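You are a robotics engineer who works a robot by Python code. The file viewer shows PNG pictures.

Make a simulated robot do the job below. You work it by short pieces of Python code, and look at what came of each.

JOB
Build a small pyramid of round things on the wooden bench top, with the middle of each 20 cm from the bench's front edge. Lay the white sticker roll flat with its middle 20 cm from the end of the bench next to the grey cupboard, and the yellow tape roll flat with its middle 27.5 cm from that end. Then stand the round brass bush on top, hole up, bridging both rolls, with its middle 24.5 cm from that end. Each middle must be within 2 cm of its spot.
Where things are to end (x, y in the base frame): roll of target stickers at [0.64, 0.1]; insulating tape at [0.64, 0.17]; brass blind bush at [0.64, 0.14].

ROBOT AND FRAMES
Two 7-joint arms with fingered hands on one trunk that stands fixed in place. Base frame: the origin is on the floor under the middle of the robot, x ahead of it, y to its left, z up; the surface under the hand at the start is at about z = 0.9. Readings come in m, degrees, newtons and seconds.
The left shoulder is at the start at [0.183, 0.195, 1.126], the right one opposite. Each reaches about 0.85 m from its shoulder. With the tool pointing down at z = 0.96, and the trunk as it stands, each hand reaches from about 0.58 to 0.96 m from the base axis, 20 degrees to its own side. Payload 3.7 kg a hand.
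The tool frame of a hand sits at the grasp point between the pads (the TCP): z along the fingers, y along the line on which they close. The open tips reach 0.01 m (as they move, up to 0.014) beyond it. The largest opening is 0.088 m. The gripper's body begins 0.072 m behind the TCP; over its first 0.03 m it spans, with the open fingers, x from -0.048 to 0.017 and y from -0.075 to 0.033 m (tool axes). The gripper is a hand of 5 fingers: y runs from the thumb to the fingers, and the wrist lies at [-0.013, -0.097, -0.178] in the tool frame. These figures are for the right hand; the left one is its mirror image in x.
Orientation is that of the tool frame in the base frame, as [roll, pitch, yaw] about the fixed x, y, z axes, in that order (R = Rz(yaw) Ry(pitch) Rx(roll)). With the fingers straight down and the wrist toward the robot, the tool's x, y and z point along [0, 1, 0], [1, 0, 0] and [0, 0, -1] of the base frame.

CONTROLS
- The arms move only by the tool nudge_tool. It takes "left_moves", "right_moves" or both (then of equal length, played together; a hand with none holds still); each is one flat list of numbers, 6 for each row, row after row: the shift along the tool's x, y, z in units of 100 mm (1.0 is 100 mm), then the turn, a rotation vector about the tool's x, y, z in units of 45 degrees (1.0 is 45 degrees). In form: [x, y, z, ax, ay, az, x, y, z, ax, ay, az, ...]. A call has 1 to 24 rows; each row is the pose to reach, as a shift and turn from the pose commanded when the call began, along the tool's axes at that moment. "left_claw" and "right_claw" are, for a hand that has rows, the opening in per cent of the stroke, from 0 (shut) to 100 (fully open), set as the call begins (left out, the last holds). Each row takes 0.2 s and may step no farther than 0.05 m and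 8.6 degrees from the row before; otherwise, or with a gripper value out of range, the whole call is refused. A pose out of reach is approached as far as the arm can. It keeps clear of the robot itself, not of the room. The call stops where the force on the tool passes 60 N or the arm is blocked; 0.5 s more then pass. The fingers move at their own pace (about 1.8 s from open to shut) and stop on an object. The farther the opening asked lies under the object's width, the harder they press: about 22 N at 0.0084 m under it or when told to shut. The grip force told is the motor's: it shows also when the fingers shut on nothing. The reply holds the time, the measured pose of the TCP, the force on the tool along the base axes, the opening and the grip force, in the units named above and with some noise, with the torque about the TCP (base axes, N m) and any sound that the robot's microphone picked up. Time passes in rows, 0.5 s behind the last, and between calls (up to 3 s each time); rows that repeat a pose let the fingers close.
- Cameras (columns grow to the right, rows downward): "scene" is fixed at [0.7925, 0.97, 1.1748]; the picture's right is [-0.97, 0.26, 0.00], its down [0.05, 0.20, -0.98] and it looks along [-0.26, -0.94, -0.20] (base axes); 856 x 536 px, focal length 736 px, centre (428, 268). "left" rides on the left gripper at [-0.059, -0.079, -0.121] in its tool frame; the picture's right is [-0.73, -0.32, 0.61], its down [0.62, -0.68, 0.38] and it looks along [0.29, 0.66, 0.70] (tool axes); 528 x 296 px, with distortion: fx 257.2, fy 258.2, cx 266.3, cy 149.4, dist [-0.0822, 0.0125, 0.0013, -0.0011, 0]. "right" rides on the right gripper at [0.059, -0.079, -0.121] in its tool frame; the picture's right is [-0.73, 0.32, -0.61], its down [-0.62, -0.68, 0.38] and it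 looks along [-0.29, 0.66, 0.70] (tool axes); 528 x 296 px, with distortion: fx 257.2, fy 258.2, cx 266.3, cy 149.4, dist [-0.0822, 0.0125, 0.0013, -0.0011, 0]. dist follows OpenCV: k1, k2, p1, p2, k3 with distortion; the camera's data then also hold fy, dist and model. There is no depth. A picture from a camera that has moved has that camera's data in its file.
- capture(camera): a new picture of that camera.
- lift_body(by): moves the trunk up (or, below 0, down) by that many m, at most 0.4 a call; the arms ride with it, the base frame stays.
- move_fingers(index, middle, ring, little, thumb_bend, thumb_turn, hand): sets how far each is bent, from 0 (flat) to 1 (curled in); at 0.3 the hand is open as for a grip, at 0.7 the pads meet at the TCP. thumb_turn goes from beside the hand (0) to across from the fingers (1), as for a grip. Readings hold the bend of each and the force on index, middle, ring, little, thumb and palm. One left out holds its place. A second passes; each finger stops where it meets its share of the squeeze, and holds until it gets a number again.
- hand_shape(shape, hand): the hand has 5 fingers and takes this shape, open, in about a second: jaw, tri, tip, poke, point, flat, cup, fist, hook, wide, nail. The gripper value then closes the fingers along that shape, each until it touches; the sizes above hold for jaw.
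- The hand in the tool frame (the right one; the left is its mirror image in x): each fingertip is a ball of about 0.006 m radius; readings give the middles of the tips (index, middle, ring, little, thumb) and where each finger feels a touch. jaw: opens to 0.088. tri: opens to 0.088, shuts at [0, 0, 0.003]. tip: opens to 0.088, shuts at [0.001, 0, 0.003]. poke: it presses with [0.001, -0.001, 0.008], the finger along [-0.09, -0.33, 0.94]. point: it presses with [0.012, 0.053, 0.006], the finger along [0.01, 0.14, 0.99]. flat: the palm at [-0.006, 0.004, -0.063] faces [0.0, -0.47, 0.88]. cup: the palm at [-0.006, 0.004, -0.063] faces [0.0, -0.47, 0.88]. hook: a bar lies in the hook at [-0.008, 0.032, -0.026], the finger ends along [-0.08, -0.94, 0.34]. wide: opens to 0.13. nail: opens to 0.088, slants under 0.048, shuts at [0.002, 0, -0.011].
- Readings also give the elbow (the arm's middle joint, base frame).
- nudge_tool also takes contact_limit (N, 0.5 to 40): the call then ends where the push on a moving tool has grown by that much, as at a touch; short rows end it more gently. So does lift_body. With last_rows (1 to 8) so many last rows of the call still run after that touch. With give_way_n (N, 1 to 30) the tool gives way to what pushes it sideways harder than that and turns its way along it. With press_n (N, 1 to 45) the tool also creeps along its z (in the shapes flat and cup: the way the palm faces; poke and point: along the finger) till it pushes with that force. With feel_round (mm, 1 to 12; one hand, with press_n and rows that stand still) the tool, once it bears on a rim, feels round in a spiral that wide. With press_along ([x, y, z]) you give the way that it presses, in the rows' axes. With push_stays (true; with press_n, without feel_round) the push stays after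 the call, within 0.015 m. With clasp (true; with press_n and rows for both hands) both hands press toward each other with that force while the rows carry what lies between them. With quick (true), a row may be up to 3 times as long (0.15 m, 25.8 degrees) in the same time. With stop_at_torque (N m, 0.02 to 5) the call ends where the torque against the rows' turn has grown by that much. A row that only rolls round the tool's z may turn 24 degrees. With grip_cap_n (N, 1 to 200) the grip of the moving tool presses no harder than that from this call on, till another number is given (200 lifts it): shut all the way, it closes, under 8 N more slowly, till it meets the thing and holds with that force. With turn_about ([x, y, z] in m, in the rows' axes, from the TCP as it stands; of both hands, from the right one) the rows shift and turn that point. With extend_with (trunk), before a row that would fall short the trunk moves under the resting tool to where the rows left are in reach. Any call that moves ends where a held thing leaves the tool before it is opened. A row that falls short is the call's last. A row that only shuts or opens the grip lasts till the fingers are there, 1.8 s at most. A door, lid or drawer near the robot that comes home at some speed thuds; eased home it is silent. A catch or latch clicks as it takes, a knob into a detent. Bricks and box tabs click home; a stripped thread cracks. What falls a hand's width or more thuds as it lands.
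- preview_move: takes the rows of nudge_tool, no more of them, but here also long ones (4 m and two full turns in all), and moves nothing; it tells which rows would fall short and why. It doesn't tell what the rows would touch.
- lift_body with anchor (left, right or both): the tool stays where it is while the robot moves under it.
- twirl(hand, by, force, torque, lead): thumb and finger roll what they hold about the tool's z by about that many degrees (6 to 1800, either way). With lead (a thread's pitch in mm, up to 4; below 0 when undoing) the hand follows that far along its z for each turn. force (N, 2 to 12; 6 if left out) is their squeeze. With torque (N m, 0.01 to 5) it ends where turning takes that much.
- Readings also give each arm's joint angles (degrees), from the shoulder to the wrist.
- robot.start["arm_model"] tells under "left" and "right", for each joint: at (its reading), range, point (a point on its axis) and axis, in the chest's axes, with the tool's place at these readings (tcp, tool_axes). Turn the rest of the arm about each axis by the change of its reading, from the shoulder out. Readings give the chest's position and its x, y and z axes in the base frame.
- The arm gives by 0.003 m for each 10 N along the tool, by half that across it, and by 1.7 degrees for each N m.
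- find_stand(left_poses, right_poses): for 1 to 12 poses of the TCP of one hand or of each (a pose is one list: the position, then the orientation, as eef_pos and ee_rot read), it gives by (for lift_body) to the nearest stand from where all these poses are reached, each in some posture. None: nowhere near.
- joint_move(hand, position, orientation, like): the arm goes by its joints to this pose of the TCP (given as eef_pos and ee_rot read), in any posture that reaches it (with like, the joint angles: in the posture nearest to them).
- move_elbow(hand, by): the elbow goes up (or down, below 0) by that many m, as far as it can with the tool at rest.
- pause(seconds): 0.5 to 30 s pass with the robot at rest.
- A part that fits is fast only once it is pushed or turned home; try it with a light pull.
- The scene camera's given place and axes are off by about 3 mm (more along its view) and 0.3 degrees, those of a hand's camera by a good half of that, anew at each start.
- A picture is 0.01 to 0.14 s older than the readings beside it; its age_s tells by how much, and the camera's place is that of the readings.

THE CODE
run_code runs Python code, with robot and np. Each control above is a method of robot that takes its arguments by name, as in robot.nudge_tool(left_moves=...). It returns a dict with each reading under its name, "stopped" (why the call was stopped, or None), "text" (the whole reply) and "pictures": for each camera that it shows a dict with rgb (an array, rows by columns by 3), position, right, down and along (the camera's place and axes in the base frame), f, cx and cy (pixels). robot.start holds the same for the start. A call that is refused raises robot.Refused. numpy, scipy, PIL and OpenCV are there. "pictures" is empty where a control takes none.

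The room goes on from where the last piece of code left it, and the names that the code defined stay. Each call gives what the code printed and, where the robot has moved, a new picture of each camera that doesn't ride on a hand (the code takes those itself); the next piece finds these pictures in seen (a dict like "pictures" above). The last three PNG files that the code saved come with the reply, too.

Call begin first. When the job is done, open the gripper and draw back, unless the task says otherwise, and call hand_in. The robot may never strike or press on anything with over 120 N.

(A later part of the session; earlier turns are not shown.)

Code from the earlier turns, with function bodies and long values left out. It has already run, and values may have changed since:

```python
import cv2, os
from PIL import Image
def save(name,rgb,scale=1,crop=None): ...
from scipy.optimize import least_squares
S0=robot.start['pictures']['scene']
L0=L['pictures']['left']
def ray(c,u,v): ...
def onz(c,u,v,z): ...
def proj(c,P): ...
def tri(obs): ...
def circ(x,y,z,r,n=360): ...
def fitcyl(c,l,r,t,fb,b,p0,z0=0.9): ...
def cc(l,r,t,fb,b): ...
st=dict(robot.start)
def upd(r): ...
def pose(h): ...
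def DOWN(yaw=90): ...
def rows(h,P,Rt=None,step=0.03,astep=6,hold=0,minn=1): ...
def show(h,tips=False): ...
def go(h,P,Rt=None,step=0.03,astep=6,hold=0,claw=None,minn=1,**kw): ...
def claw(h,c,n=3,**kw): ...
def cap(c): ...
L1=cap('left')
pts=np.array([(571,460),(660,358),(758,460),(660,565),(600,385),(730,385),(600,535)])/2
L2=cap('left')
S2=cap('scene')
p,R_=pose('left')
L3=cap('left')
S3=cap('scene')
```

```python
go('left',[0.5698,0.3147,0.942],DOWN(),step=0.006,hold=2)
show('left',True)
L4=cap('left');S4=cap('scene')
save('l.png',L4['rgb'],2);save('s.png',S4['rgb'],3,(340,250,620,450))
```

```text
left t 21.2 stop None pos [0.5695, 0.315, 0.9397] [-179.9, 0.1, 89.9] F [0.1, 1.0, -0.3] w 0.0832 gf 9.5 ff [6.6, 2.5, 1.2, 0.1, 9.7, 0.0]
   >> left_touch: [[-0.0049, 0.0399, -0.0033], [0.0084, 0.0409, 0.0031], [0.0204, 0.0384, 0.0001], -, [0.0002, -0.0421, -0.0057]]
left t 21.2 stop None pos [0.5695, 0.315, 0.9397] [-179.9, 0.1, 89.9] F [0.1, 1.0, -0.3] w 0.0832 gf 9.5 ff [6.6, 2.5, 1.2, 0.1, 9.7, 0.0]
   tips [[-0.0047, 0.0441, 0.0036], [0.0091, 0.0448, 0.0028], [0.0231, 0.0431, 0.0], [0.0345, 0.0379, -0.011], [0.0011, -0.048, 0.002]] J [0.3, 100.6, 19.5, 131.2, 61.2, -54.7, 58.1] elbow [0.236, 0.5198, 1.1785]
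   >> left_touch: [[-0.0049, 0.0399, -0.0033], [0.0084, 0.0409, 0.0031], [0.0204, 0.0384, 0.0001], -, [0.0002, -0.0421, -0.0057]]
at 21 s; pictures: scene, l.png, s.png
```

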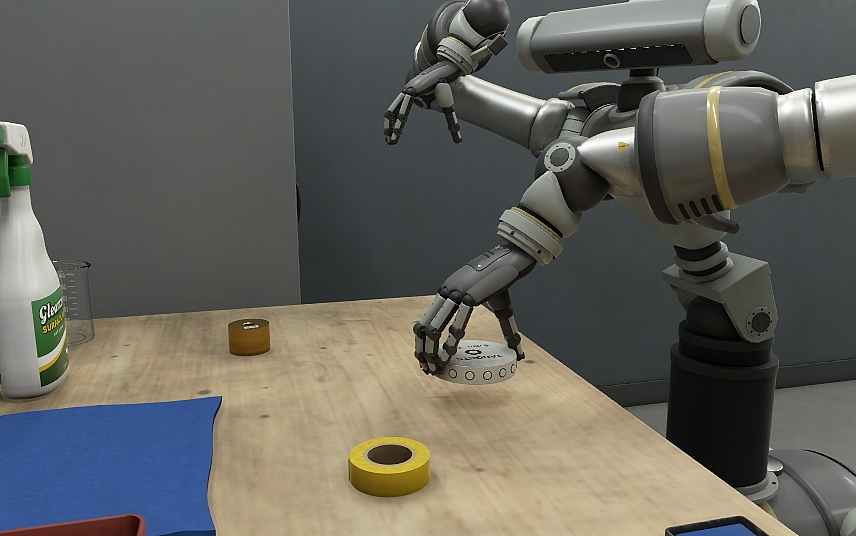

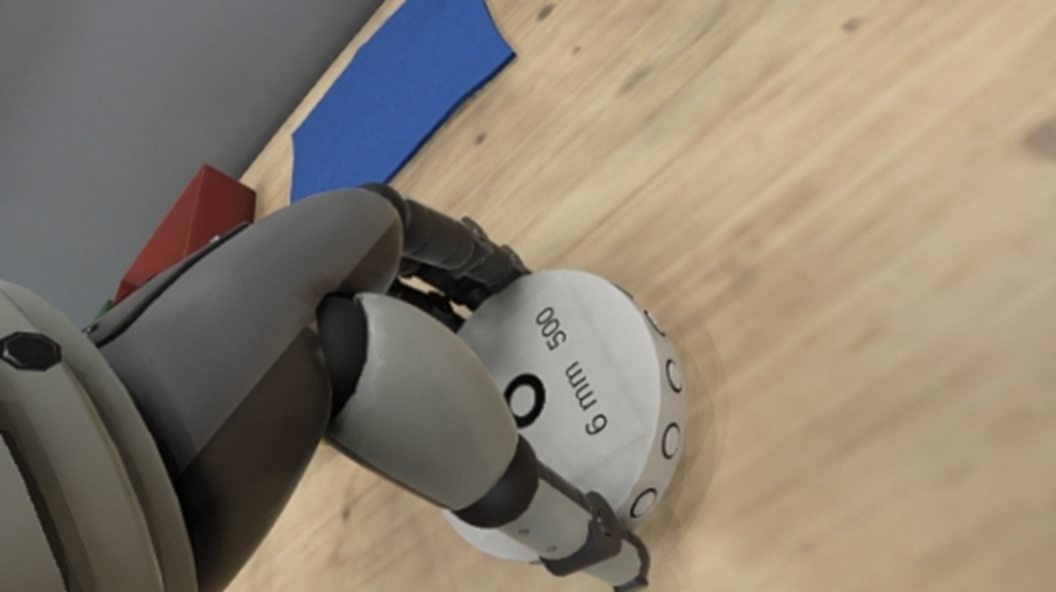

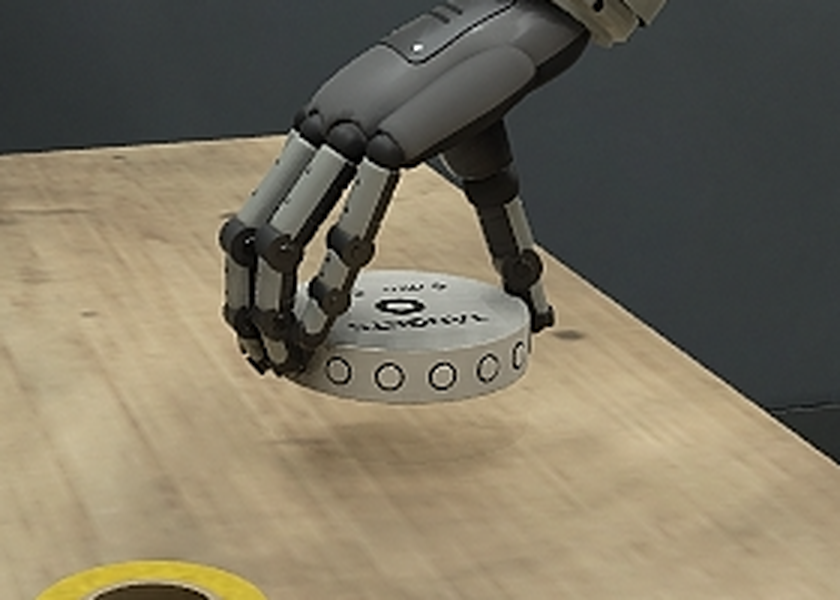

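```python
p,_=pose('left')
c,_e=tri([(L4,262,200),(S4,340+400/3,250+305/3)]);print(c,_e,c-p)
off=c-p
tw=np.array([0.638,0.099])
go('left',[tw[0]-off[0],tw[1]-off[1],0.945],DOWN(),step=0.02,hold=2)
go('left',[tw[0]-off[0],tw[1]-off[1],0.920],DOWN(),step=0.008,hold=2)
show('left',True)
L5=cap('left');S5=cap('scene');R5=cap('right')
save('l.png',L5['rgb'],2);save('s.png',S5['rgb'],3,(220,220,500,420));save('r.png',R5['rgb'],2)
```

```text
[0.5695 0.3186 0.9482] [array([-0.3, -1.3]), array([0.7, 0.4])] [-0.      0.0036  0.0085]
left t 23.4 stop stopped in row 9 (left hand): the held thing left the tool; the commanded pose is now the measured one pos [0.6108, 0.1772, 0.9459] [179.7, -0.3, 90.0] F [0.2, 0.3, 0.1] w 0.0593 gf 0.1 ff [0.1, 0.0, 0.1, 0.1, 0.0, 0.0]
left t 26.5 stop None pos [0.6383, 0.0942, 0.9174] [180.0, -0.5, 90.0] F [-1.1, -0.2, 0.0] w 0.0524 gf 0.1 ff [0.0, 0.0, 0.0, 0.0, 0.0, 0.0]
left t 26.5 stop None pos [0.6383, 0.0942, 0.9174] [180.0, -0.5, 90.0] F [-1.1, -0.2, 0.0] w 0.0524 gf 0.1 ff [0.0, 0.0, 0.0, 0.0, 0.0, 0.0]
   tips [[-0.0046, 0.0318, 0.0023], [0.009, 0.0326, 0.0032], [0.0225, 0.0333, -0.0003], [0.0359, 0.0338, -0.01], [-0.0009, -0.0316, 0.0028]] J [-43.2, 142.5, 59.8, 119.9, 55.4, -64.5, 94.0] elbow [0.4493, 0.3769, 1.2117]
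at 27 s; pictures: scene, l.png, s.png, r.png
```

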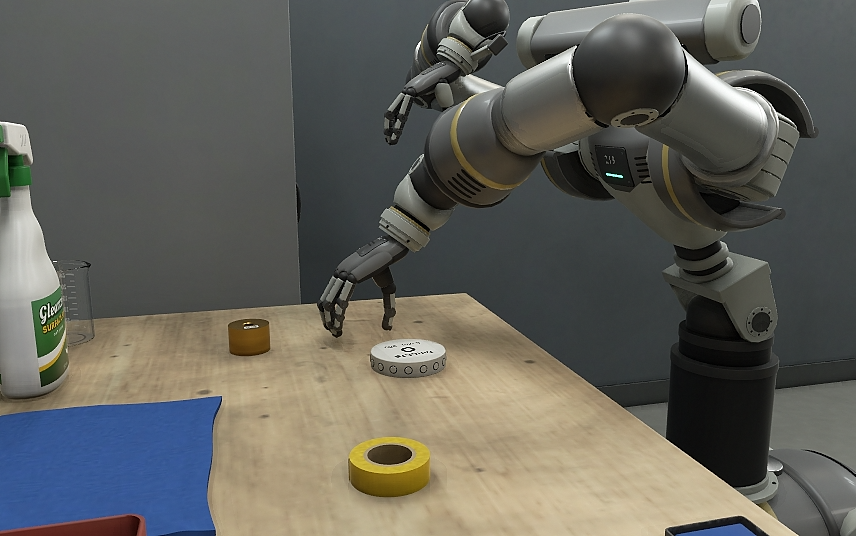

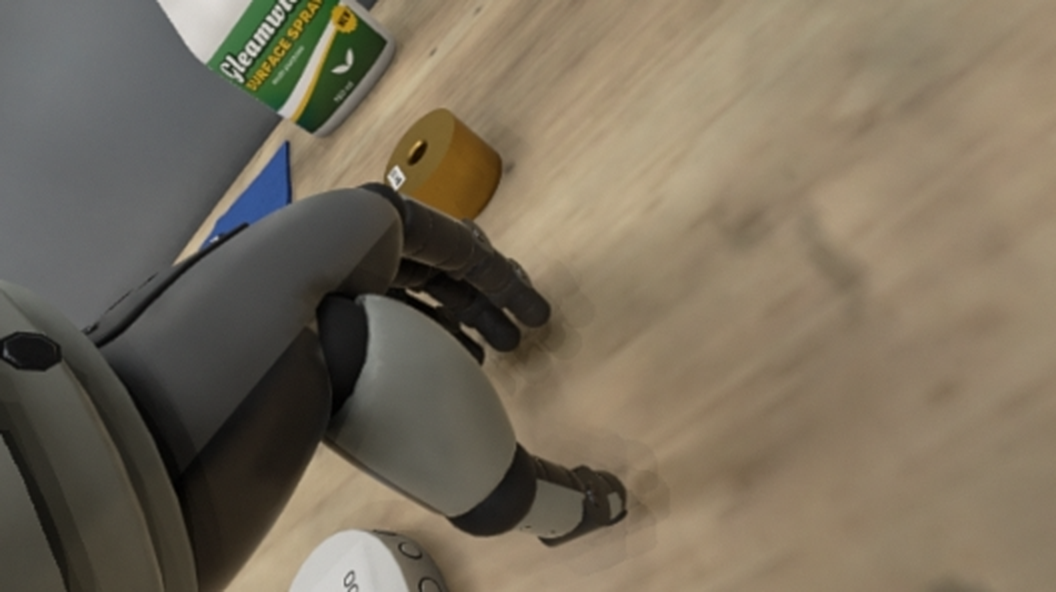

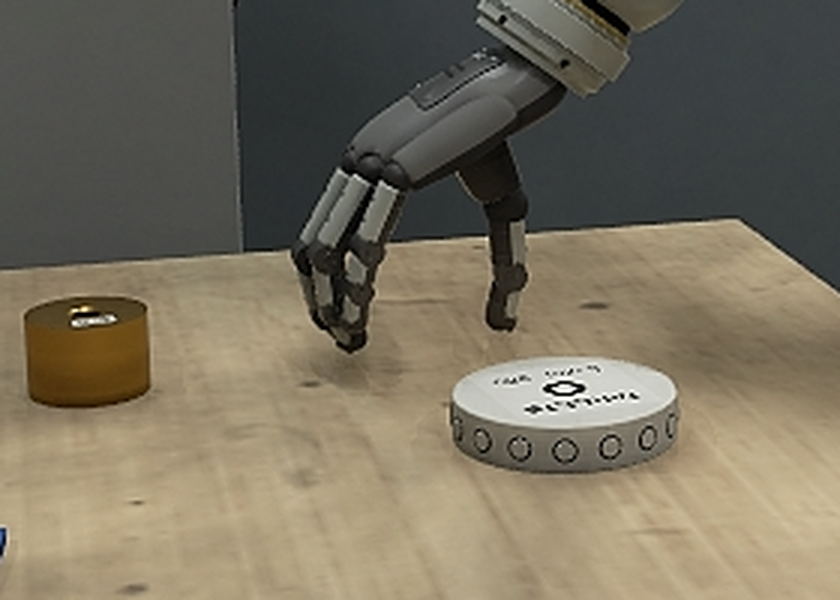

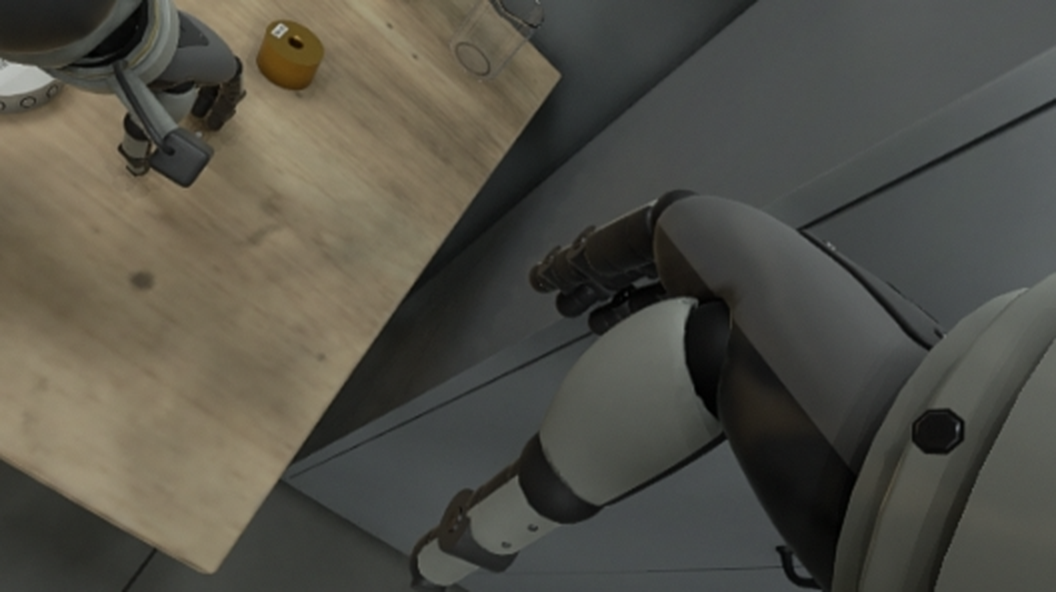

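```python
_go=go
def go(h,P,Rt=None,allow=False,**kw):
    r=_go(h,P,Rt,**kw)
    if r['stopped'] and not allow: raise RuntimeError(r['stopped'])
    return r
w=onz(S5,220+563/3,220+388/3,0.9187);print(w)
go('left',[0.638,0.095,0.97],DOWN(),step=0.015)
go('left',[w[0],w[1]-0.004,0.97],DOWN(),step=0.02,claw=82,hold=3)
show('left',True)
L6=cap('left');S6=cap('scene')
save('l.png',L6['rgb'],2)
```

```text
[0.609  0.2056 0.9187]
left t 27.8 stop None pos [0.6395, 0.0971, 0.9699] [-179.9, 0.2, 89.9] F [-0.2, 0.1, 0.3] w 0.0524 gf 0.1 ff [0.0, 0.0, 0.1, 0.0, 0.0, 0.1]
left t 29.6 stop None pos [0.6087, 0.2022, 0.9708] [-179.9, 0.2, 89.9] F [0.6, -0.3, -0.6] w 0.1065 gf 0.1 ff [0.0, 0.0, 0.0, 0.0, 0.0, 0.1]
left t 29.6 stop None pos [0.6087, 0.2022, 0.9708] [-179.9, 0.2, 89.9] F [0.6, -0.3, -0.6] w 0.1065 gf 0.1 ff [0.0, 0.0, 0.0, 0.0, 0.0, 0.1]
   tips [[-0.005, 0.0586, -0.0026], [0.0089, 0.0592, -0.0021], [0.0228, 0.0596, -0.0057], [0.0362, 0.056, -0.023], [0.0006, -0.0599, -0.0041]] J [-30.8, 120.7, 56.2, 128.7, 62.6, -63.1, 76.8] elbow [0.3539, 0.4686, 1.2162]
at 30 s; pictures: scene, l.png
```

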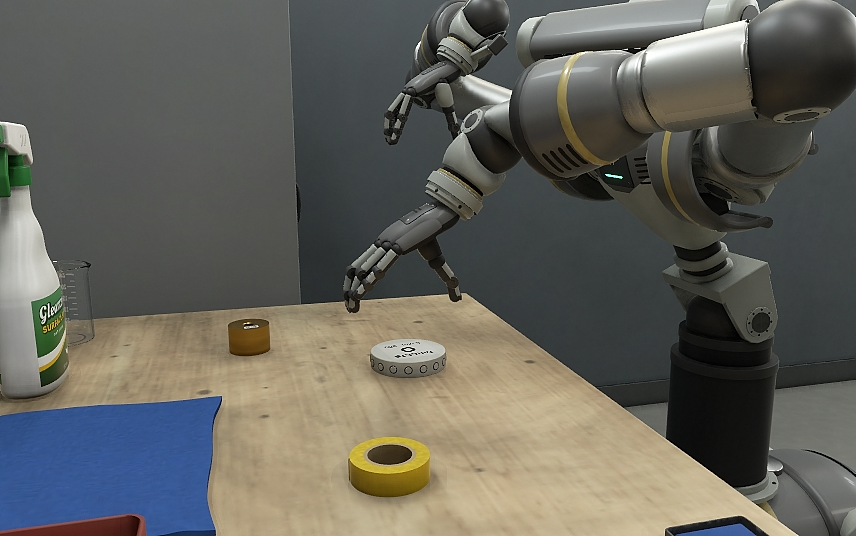

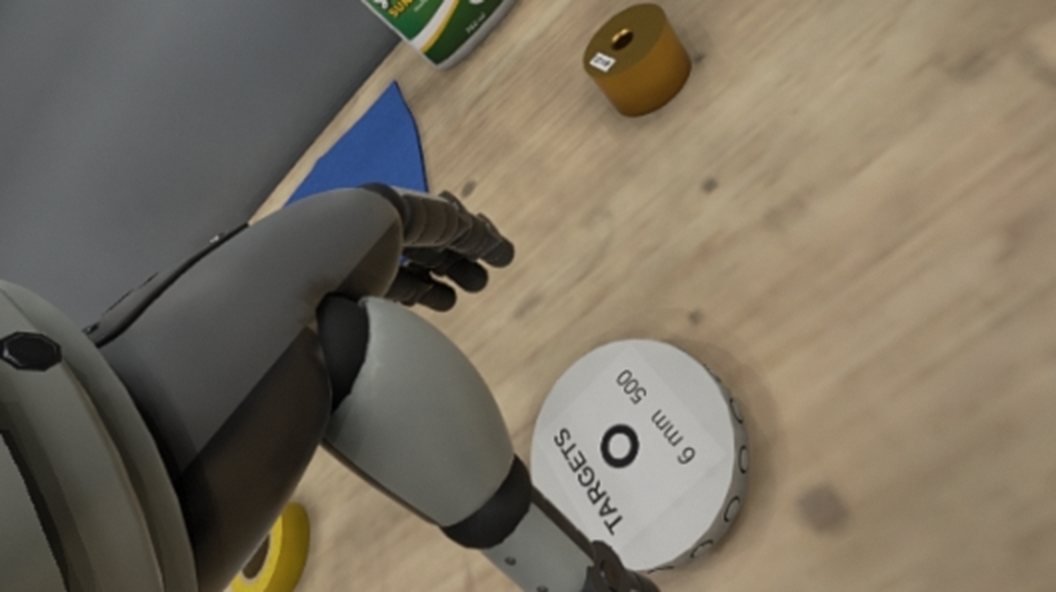

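```python
w,e=tri([(S5,220+563/3,220+388/3),(L6,309.5,223)]);print(w,e,onz(L6,309.5,223,0.918))
go('left',[w[0],w[1]-0.002,0.93],DOWN(),step=0.01,hold=1)
go('left',[w[0],w[1]-0.002,0.9105],DOWN(),step=0.004,hold=1,contact_limit=4)
claw('left',40,n=6,grip_cap_n=12)
p,_=pose('left')
go('left',p+[0,0,0.006],DOWN(),step=0.002,hold=3)
show('left',True)
L7=cap('left');S7=cap('scene')
save('l.png',L7['rgb'],2);save('s.png',S7['rgb'],4,(290,260,500,400))
```

```text
[0.608  0.2072 0.9187] [array([1.2, 0.4]), array([-0.5, -1.9])] [0.6069 0.2077 0.918 ]
left t 31.3 stop None pos [0.6082, 0.2044, 0.9285] [-179.9, 0.2, 89.9] F [0.1, 0.2, -0.7] w 0.1065 gf 0.0 ff [0.0, 0.0, 0.0, 0.0, 0.0, 0.1]
left t 33.0 stop None pos [0.6068, 0.2046, 0.912] [180.0, -0.2, 90.4] F [-0.3, -0.2, -0.7] w 0.1065 gf 0.1 ff [0.0, 0.0, 0.0, 0.0, 0.1, 0.1]
left t 35.1 stop None pos [0.6067, 0.2047, 0.9122] [-179.9, -0.2, 90.4] F [-0.1, 0.6, 1.3] w 0.0773 gf 12.2 ff [7.0, 4.9, 1.6, 0.0, 13.4, 0.0]
   tips [[-0.0045, 0.0451, 0.003], [0.0106, 0.0452, 0.0031], [0.0238, 0.0413, -0.0007], [0.0361, 0.0382, -0.0127], [0.0001, -0.0475, 0.0015]] J [-38.0, 121.1, 53.1, 128.9, 51.6, -60.4, 82.9] elbow [0.3647, 0.469, 1.191]
   >> left_touch: [[-0.005, 0.0395, -0.0073], [0.01, 0.0411, 0.0032], [0.0217, 0.0362, -0.0003], -, [0.0005, -0.042, -0.0057]]
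left t 36.7 stop None pos [0.6079, 0.2044, 0.9164] [180.0, -0.1, 89.8] F [0.4, -0.6, -1.4] w 0.0809 gf 12.1 ff [7.0, 4.9, 1.2, 0.1, 12.4, 0.0]
   >> left_touch: [[-0.0054, 0.0393, -0.0058], [0.0086, 0.0415, 0.0035], [0.022, 0.0368, -0.0002], -, [0.0006, -0.0426, -0.0042]]
left t 36.7 stop None pos [0.6079, 0.2044, 0.9164] [180.0, -0.1, 89.8] F [0.4, -0.6, -1.4] w 0.0809 gf 12.1 ff [7.0, 4.9, 1.2, 0.1, 12.4, 0.0]
   tips [[-0.005, 0.0445, 0.0035], [0.0091, 0.0446, 0.0026], [0.0238, 0.0413, -0.0007], [0.0361, 0.0382, -0.0127], [0.0007, -0.049, 0.0026]] J [-37.1, 120.7, 53.2, 129.1, 52.5, -60.3, 81.8] elbow [0.3605, 0.4697, 1.1931]
   >> left_touch: [[-0.0054, 0.0393, -0.0058], [0.0086, 0.0415, 0.0035], [0.022, 0.0368, -0.0002], -, [0.0006, -0.0426, -0.0042]]
at 37 s; pictures: scene, l.png, s.png
```

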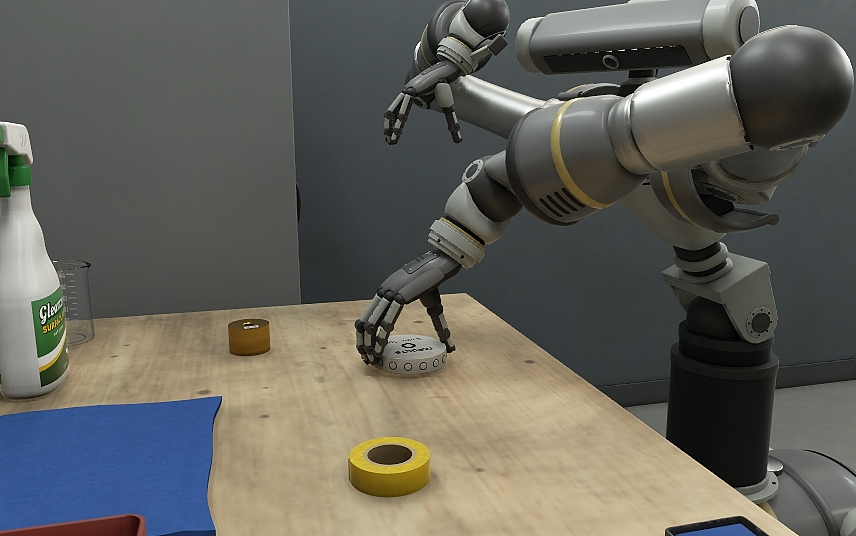

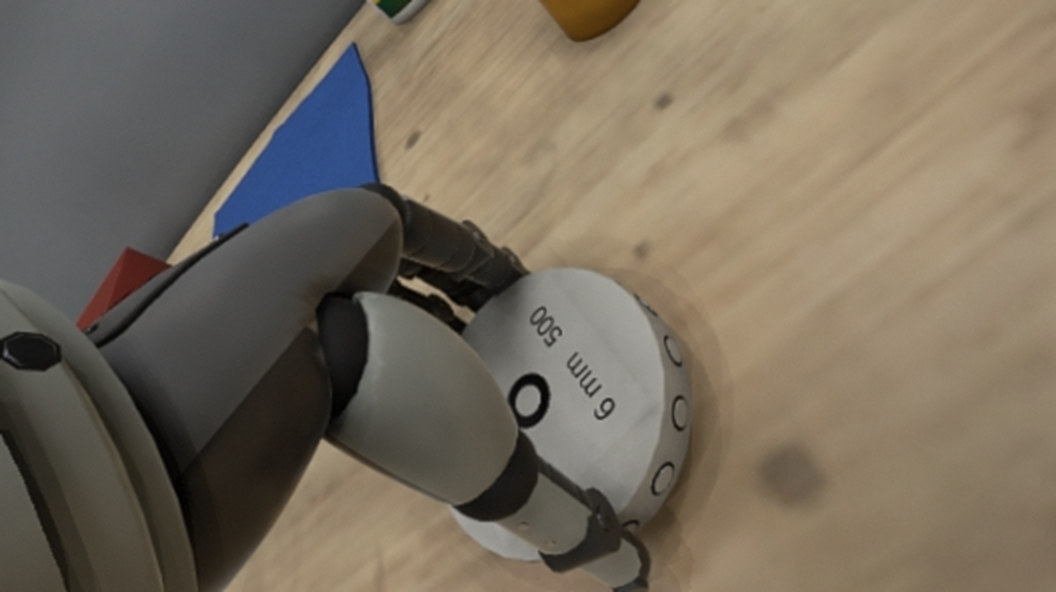

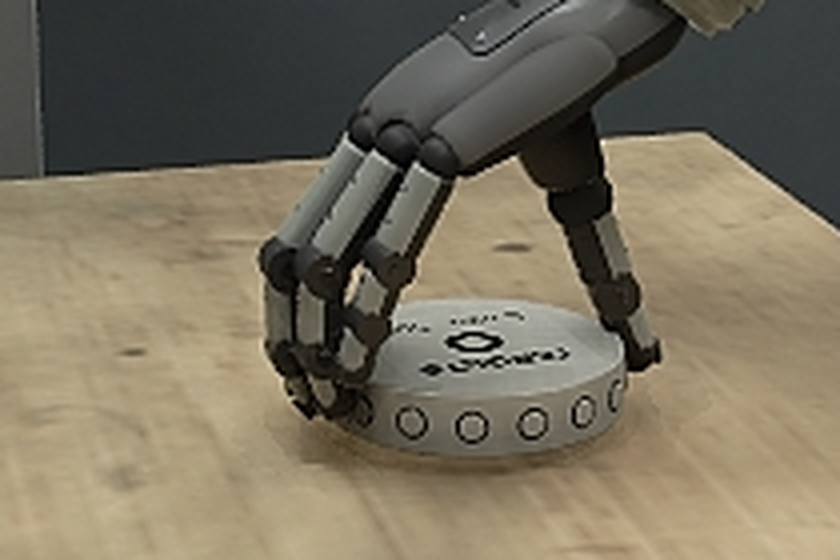

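```python
p,_=pose('left')
c,_e=tri([(L7,264.5,200),(S7,290+473/4,260+342/4)]);print(c,_e,c-p)
off=c-p
go('left',[tw[0]-off[0],tw[1]-off[1],0.9155],DOWN(),step=0.007,hold=1,contact_limit=8)
show('left',True)
L8=cap('left');S8=cap('scene')
save('l.png',L8['rgb'],2);save('s.png',S8['rgb'],4,(250,240,460,380))
```

```text
[0.6076 0.2076 0.9231] [array([-0.6, -2.1]), array([1. , 0.5])] [-0.0003  0.0032  0.0067]
left t 41.7 stop None pos [0.6389, 0.096, 0.9154] [180.0, -0.1, 89.8] F [0.4, 0.3, -1.1] w 0.0821 gf 11.8 ff [6.2, 5.1, 1.4, 0.0, 11.8, 0.0]
   >> left_touch: [[-0.0049, 0.0397, -0.0061], [0.0082, 0.0412, 0.0047], [0.0201, 0.0371, 0.0002], -, [-0.0009, -0.0435, -0.0031]]
left t 41.7 stop None pos [0.6389, 0.096, 0.9154] [180.0, -0.1, 89.8] F [0.4, 0.3, -1.1] w 0.0821 gf 11.8 ff [6.2, 5.1, 1.4, 0.0, 11.8, 0.0]
   tips [[-0.0058, 0.0452, 0.0045], [0.0093, 0.0448, 0.0046], [0.0233, 0.0412, -0.0001], [0.0361, 0.0382, -0.0127], [-0.0001, -0.0492, 0.0006]] J [-43.3, 142.1, 59.9, 120.2, 55.1, -64.4, 93.9] elbow [0.4503, 0.3784, 1.2113]
   >> left_touch: [[-0.0049, 0.0397, -0.0061], [0.0082, 0.0412, 0.0047], [0.0201, 0.0371, 0.0002], -, [-0.0009, -0.0435, -0.0031]]
at 42 s; pictures: scene, l.png, s.png
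```

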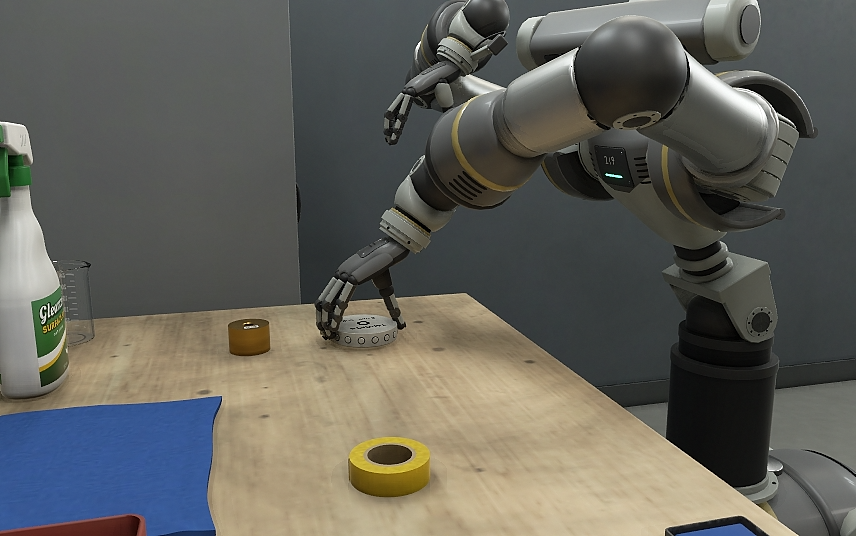

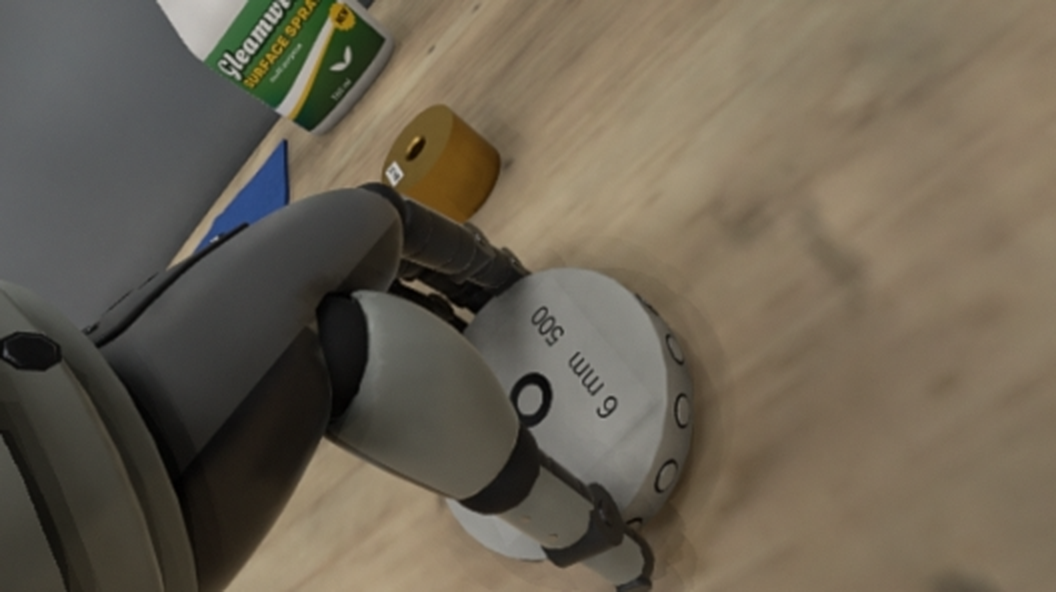

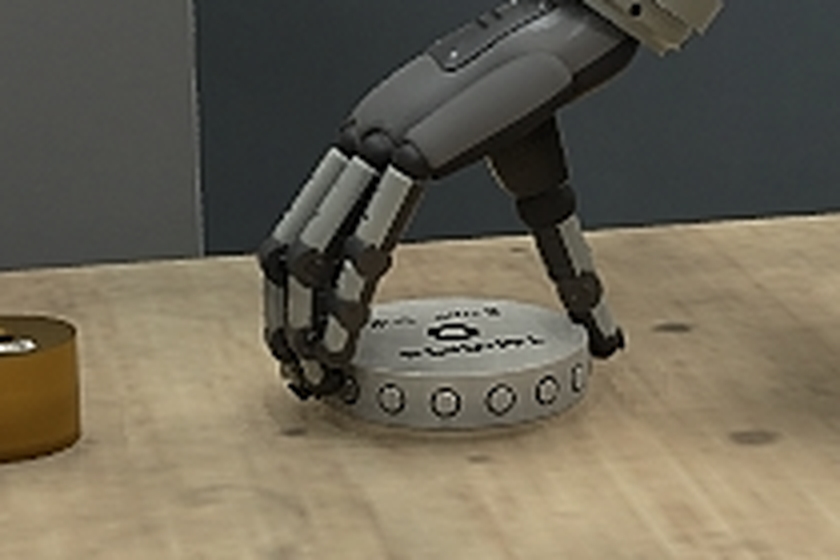

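```python
p,_=pose('left')
go('left',[p[0],p[1],0.9115],DOWN(),step=0.001,contact_limit=3,allow=True)
claw('left',82,n=5)
p,_=pose('left')
go('left',[p[0],p[1],0.98],DOWN(),step=0.012,hold=2)
L9=cap('left');S9=cap('scene')
save('l.png',L9['rgb'],2);save('s.png',S9['rgb'],4,(250,240,460,380))
```

```text
left t 42.8 stop None pos [0.6391, 0.0959, 0.9125] [-179.9, 0.2, 90.4] F [-0.1, 0.1, 2.0] w 0.082 gf 12.0 ff [6.4, 5.3, 1.4, 0.1, 13.1, 0.0]
   >> left_touch: [[-0.0049, 0.0398, -0.0055], [0.0094, 0.0406, 0.0038], [0.0209, 0.0368, -0.0002], -, [-0.0016, -0.0435, -0.0049]]
left t 45.7 stop None pos [0.6403, 0.0956, 0.9127] [-179.9, 0.2, 90.4] F [0.4, -1.0, 0.0] w 0.1028 gf 0.1 ff [0.0, 0.0, 0.0, 0.1, 0.0, 0.1]
   tips [[-0.0055, 0.0575, -0.0014], [0.0099, 0.0595, -0.0018], [0.0229, 0.0582, -0.0049], [0.0369, 0.0569, -0.0217], [0.0001, -0.0597, -0.0042]] J [-43.8, 142.1, 59.8, 119.9, 54.7, -64.2, 94.7] elbow [0.4481, 0.3774, 1.2076]
left t 47.7 stop None pos [0.6381, 0.0965, 0.9799] [179.9, -0.1, 89.9] F [-0.1, -0.3, 0.5] w 0.1028 gf 0.1 ff [0.1, 0.1, 0.0, 0.0, 0.1, 0.0]
at 48 s; pictures: scene, l.png, s.png
```

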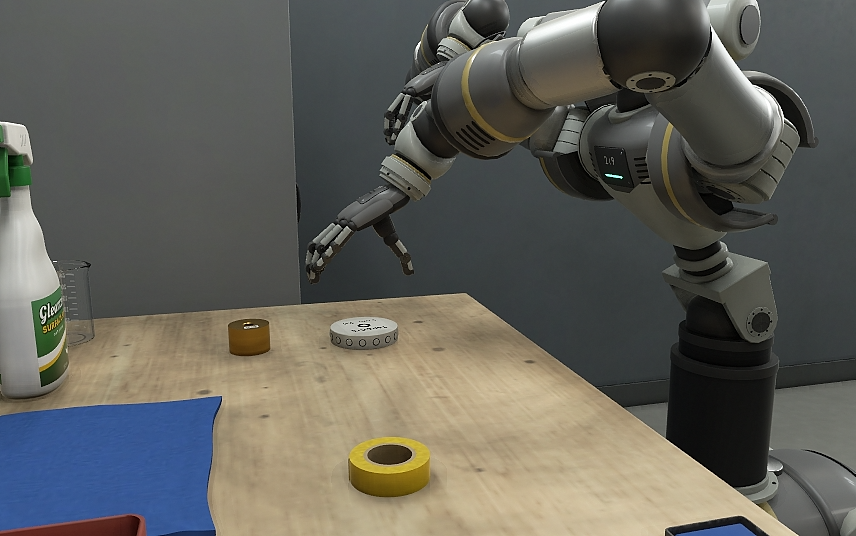

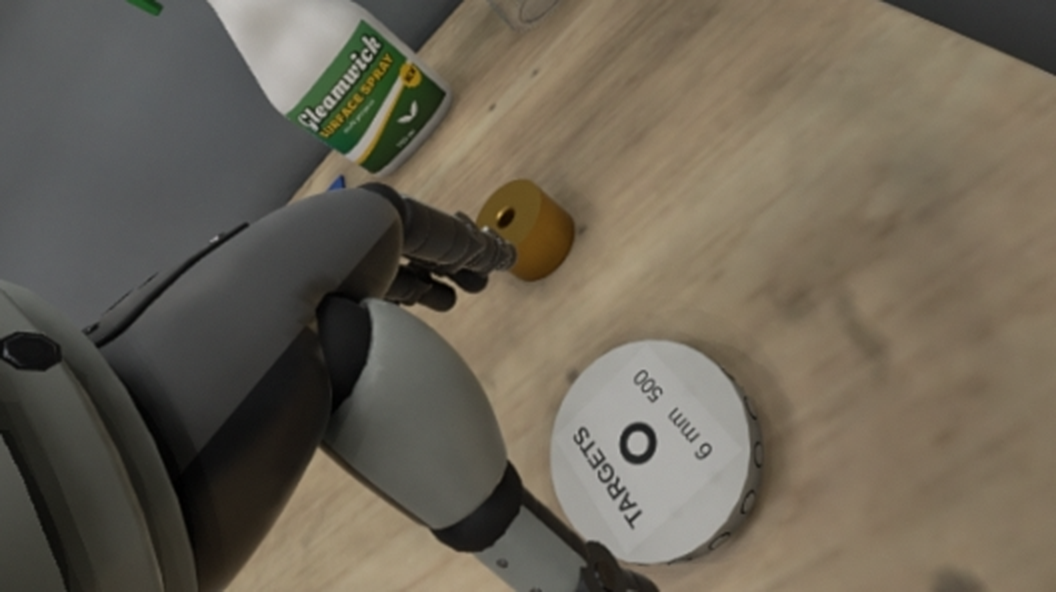

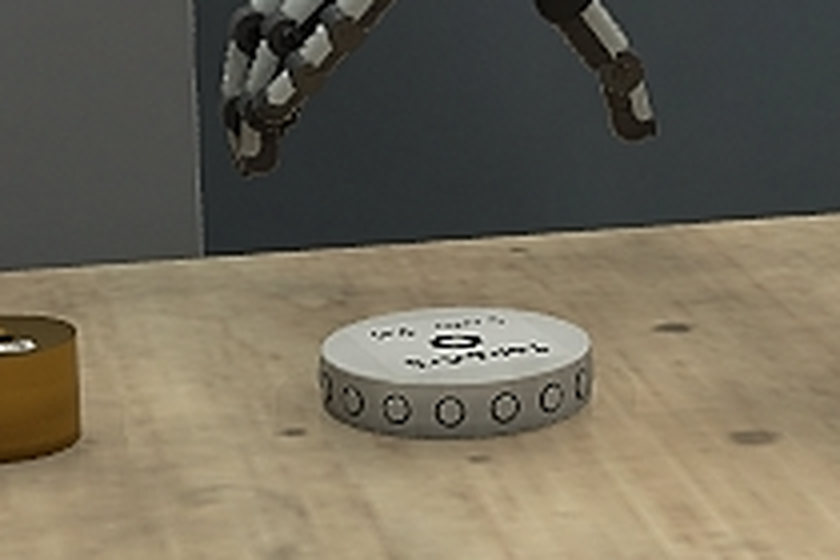

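```python
W,e=tri([(S9,250+455/4,240+341/4),(L9,319,221.5)]);print(W,e,onz(L9,319,221.5,0.918))
upd(robot.hand_shape(shape='jaw',hand='left'))
print(robot.preview_move(left_moves=rows('left',[0.684,0.455,0.98],DOWN()))['text'])
go('left',[0.684,0.43,0.985],DOWN(),step=0.025,hold=2,claw=100)
show('left',True)
L10=cap('left');S10=cap('scene')
save('l.png',L10['rgb'],2)
```

```text
[0.6384 0.0994 0.9187] [array([0.8, 0.3]), array([-0.5, -1.3])] [0.6376 0.0998 0.918 ]
every row is in reach
left fingertips at the last pose, as now bent (base frame): [[0.733, 0.45, 0.978], [0.734, 0.464, 0.977], [0.735, 0.478, 0.98], [0.733, 0.491, 0.997], [0.634, 0.454, 0.979]]
left t 52.1 stop None pos [0.6834, 0.4306, 0.9861] [179.9, 0.0, 89.9] F [-0.3, -0.7, 0.2] w 0.0817 gf 0.0 ff [0.1, 0.0, 0.1, 0.1, 0.0, 0.0]
left t 52.1 stop None pos [0.6834, 0.4306, 0.9861] [179.9, 0.0, 89.9] F [-0.3, -0.7, 0.2] w 0.0817 gf 0.0 ff [0.1, 0.0, 0.1, 0.1, 0.0, 0.0]
   tips [[-0.0049, 0.0489, 0.0017], [0.0089, 0.0502, 0.004], [0.0233, 0.0504, -0.0003], [0.0362, 0.0485, -0.016], [0.0003, -0.0503, 0.001]] J [-31.9, 105.2, 57.3, 95.2, 84.1, -52.5, 22.7] elbow [0.2859, 0.5131, 1.1731]
at 52 s; pictures: scene, l.png
```

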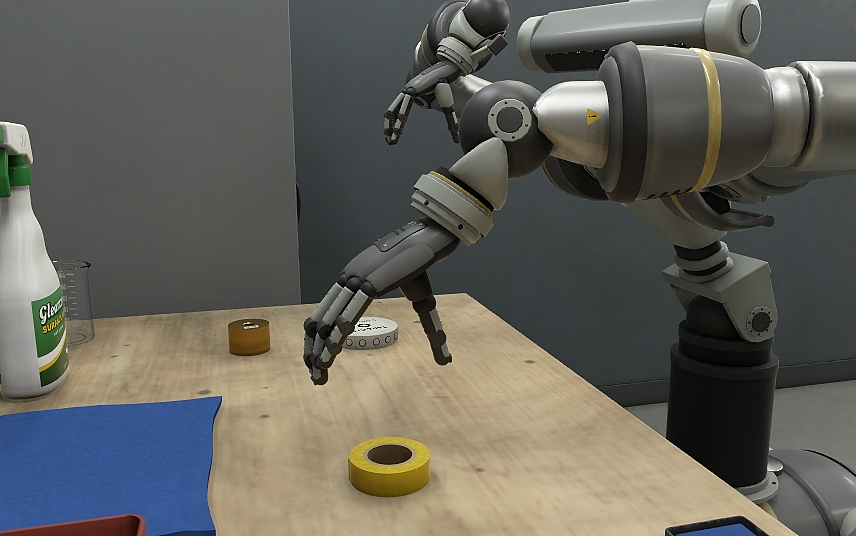

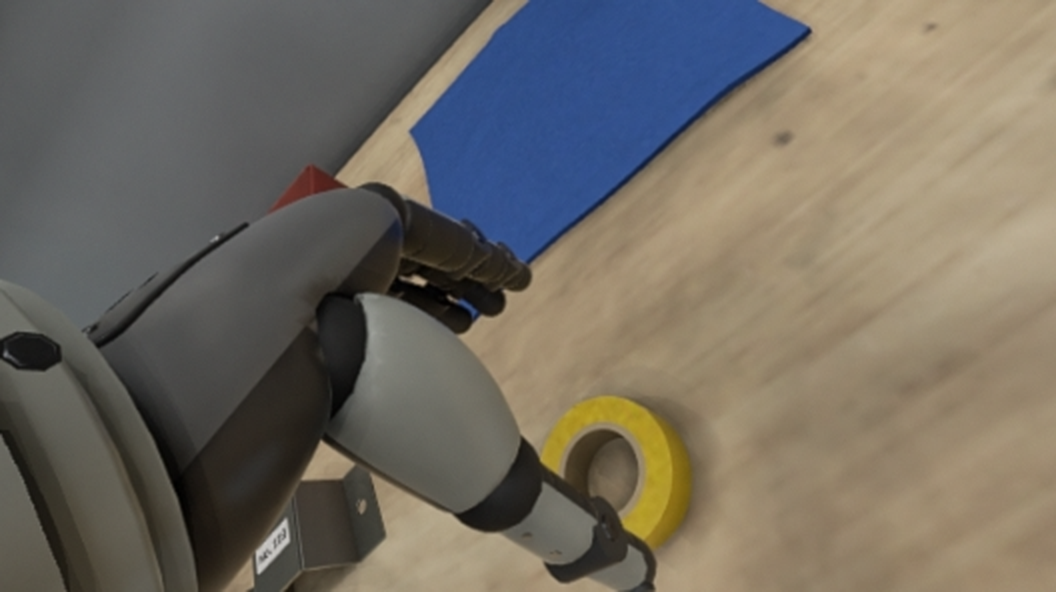

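```python
def overlay(name,c,cyls,crop,scale):
    im=np.array(Image.fromarray(c['rgb']).crop(crop).resize(((crop[2]-crop[0])*scale,(crop[3]-crop[1])*scale),Image.LANCZOS))
    for (x,y,z,r) in cyls:
        q=(proj(c,circ(x,y,z,r,60))-crop[:2])*scale
        for u,v in q: cv2.circle(im,(int(u),int(v)),1,(255,0,0),-1)
    Image.fromarray(im).save(name)
def fitcirc(c,pts,z):
    P=np.array([onz(c,u,v,z) for u,v in pts])
    s=least_squares(lambda p:np.hypot(P[:,0]-p[0],P[:,1]-p[1])-p[2],[*P[:,:2].mean(0),0.02]);return s.x,s.fun
print(fitcirc(L10,np.array([(607,429),(565,470),(640,472),(580,440),(630,442),(632,500)])/2,0.9195))
Y=np.array([0.6835,0.4575])
overlay('l.png',L10,[(*Y,0.9195,0.0312),(*Y,0.9195,0.017),(*Y,0.9005,0.0312)],(240,180,380,296),6)
```

```text
(array([0.6816, 0.4549, 0.0176]), array([ 0.0001,  0.0001, -0.    , -0.0002,  0.    , -0.    ]))
at 52 s; pictures: l.png
```

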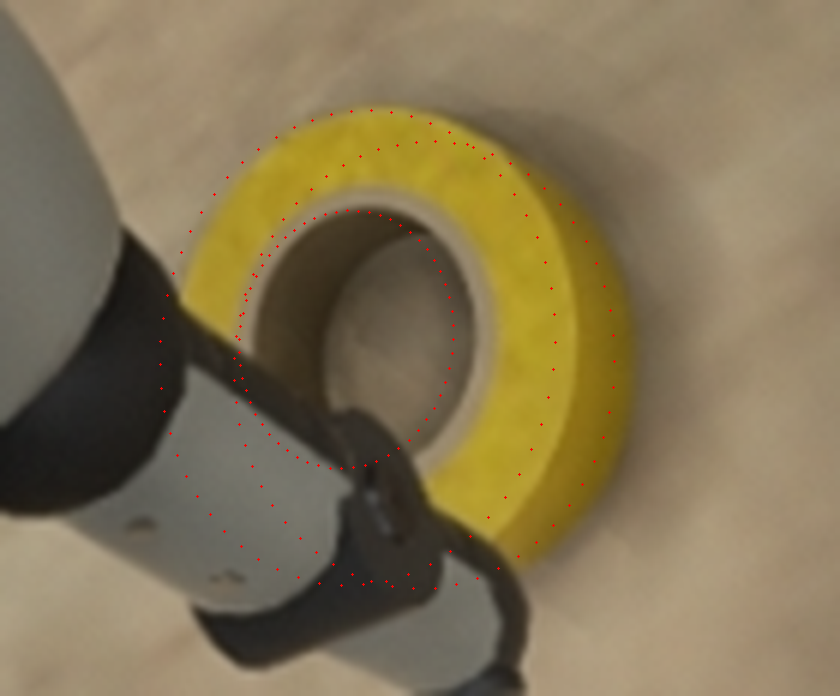

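```python
Y=np.array([0.6826,0.4548])
go('left',[Y[0],Y[1]-0.002,0.94],DOWN(),step=0.012,hold=2)
go('left',[Y[0],Y[1]-0.002,0.9118],DOWN(),step=0.004,hold=1,contact_limit=4)
claw('left',30,n=6,grip_cap_n=12)
p,_=pose('left')
go('left',p+[0,0,0.012],DOWN(),step=0.003,hold=3)
show('left',True)
L11=cap('left');S11=cap('scene')
save('l.png',L11['rgb'],2);save('s.png',S11['rgb'],4,(280,370,490,510))
```

```text
left t 55.8 stop None pos [0.6835, 0.4528, 0.9389] [179.9, -0.1, 89.9] F [-0.3, 0.2, 0.3] w 0.0817 gf 0.1 ff [0.0, 0.0, 0.0, 0.1, 0.0, 0.0]
left t 57.7 stop None pos [0.682, 0.452, 0.9112] [179.9, 0.2, 90.2] F [-1.0, -0.1, 0.7] w 0.0817 gf 0.1 ff [0.0, 0.0, 0.0, 0.0, 0.0, 0.1]
left t 60.0 stop None pos [0.682, 0.4519, 0.9114] [179.9, 0.2, 90.2] F [-0.5, 0.2, -0.6] w 0.0536 gf 11.9 ff [6.2, 3.6, 2.1, 0.0, 11.8, 0.0]
   tips [[-0.0063, 0.0343, 0.0032], [0.0093, 0.0361, 0.0039], [0.0238, 0.0309, 0.0009], [0.0353, 0.0321, -0.01], [-0.0003, -0.0315, 0.0029]] J [-38.5, 105.0, 52.4, 92.2, 82.7, -41.3, 21.9] elbow [0.2869, 0.5133, 1.1576]
   >> left_touch: [[-0.0046, 0.0305, 0.0034], [0.0078, 0.0325, 0.0041], [0.0203, 0.0284, 0.0011], -, [-0.0003, -0.0277, 0.0027]]
left t 61.6 stop None pos [0.682, 0.4517, 0.9241] [179.9, 0.2, 90.2] F [0.8, 0.8, -0.2] w 0.0521 gf 11.9 ff [6.9, 3.6, 2.6, 0.0, 11.9, 0.0]
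   >> left_touch: [[-0.0043, 0.0296, 0.0034], [0.0091, 0.031, 0.0024], [0.02, 0.0286, 0.0007], -, [0.0005, -0.0283, 0.0017]]
left t 61.6 stop None pos [0.682, 0.4517, 0.9241] [179.9, 0.2, 90.2] F [0.8, 0.8, -0.2] w 0.0521 gf 11.9 ff [6.9, 3.6, 2.6, 0.0, 11.9, 0.0]
   tips [[-0.0051, 0.0335, 0.0027], [0.009, 0.0342, 0.003], [0.0238, 0.0309, 0.0009], [0.0353, 0.0321, -0.01], [0.0008, -0.0314, 0.0023]] J [-37.0, 104.8, 52.8, 92.4, 83.5, -43.1, 21.2] elbow [0.2863, 0.5112, 1.1595]
   >> left_touch: [[-0.0043, 0.0296, 0.0034], [0.0091, 0.031, 0.0024], [0.02, 0.0286, 0.0007], -, [0.0005, -0.0283, 0.0017]]
at 62 s; pictures: scene, l.png, s.png
```

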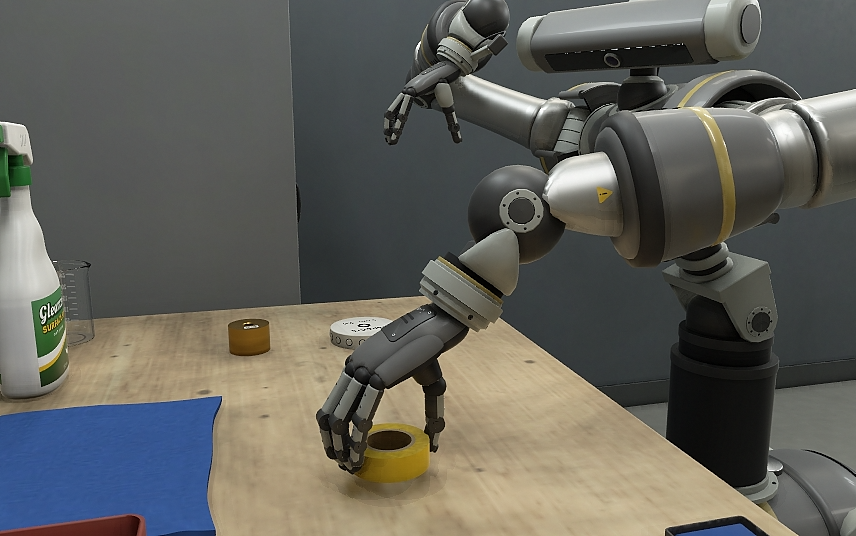

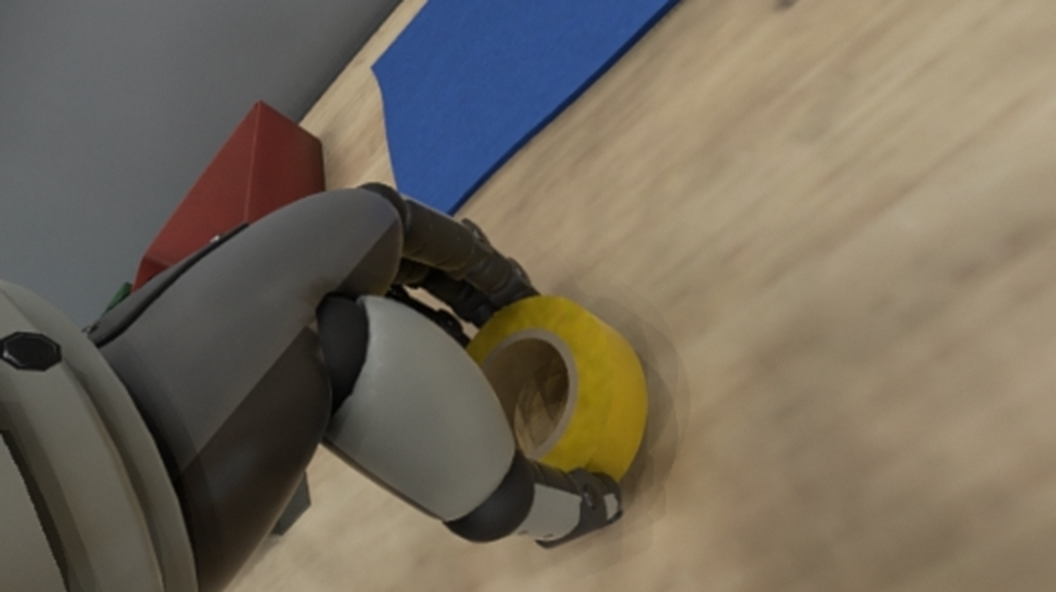

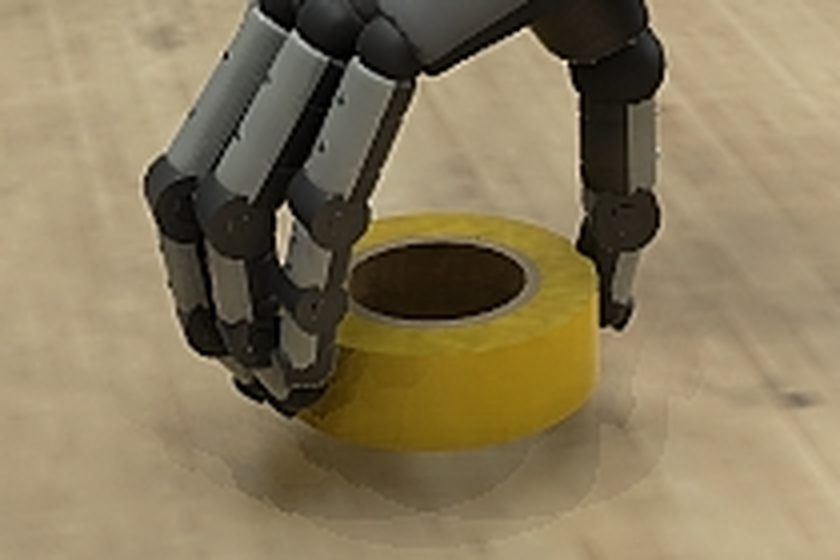

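```python
go('left',[0.6375,0.31,0.923],DOWN(),step=0.01,hold=1)
go('left',[0.6375,0.187,0.918],DOWN(),step=0.008,hold=2)
show('left',True)
L12=cap('left');S12=cap('scene');R12=cap('right')
save('l.png',L12['rgb'],2);save('s.png',S12['rgb'],4,(270,260,480,400));save('r.png',R12['rgb'],4,(0,0,200,140))
```

```text
left t 65.0 stop None pos [0.6379, 0.3102, 0.9216] [-179.6, -0.1, 89.9] F [-0.5, 0.0, -0.9] w 0.0538 gf 12.0 ff [6.3, 3.3, 2.7, 0.0, 11.3, 0.0]
   >> left_touch: [[-0.0046, 0.03, 0.0043], [0.0076, 0.0322, 0.0034], [0.0198, 0.0284, 0.0009], -, [0.0012, -0.0288, 0.0027]]
left t 68.8 stop None pos [0.6356, 0.1869, 0.9183] [-180.0, 0.1, 90.0] F [0.3, -0.3, -1.7] w 0.053 gf 12.2 ff [6.4, 3.6, 3.4, 0.1, 12.2, 0.0]
   >> left_touch: [[-0.0034, 0.0298, 0.0026], [0.0083, 0.0327, 0.0035], [0.0209, 0.0282, 0.0], -, [0.0018, -0.0286, 0.0028]]
left t 68.8 stop None pos [0.6356, 0.1869, 0.9183] [-180.0, 0.1, 90.0] F [0.3, -0.3, -1.7] w 0.053 gf 12.2 ff [6.4, 3.6, 3.4, 0.1, 12.2, 0.0]
   tips [[-0.0038, 0.0339, 0.004], [0.0102, 0.0355, 0.0032], [0.0231, 0.0312, -0.0001], [0.0353, 0.0321, -0.01], [0.0008, -0.0326, 0.0029]] J [-41.4, 125.5, 58.0, 123.1, 54.6, -60.1, 80.9] elbow [0.389, 0.4483, 1.1915]
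   >> left_touch: [[-0.0034, 0.0298, 0.0026], [0.0083, 0.0327, 0.0035], [0.0209, 0.0282, 0.0], -, [0.0018, -0.0286, 0.0028]]
at 69 s; pictures: scene, l.png, s.png, r.png
```

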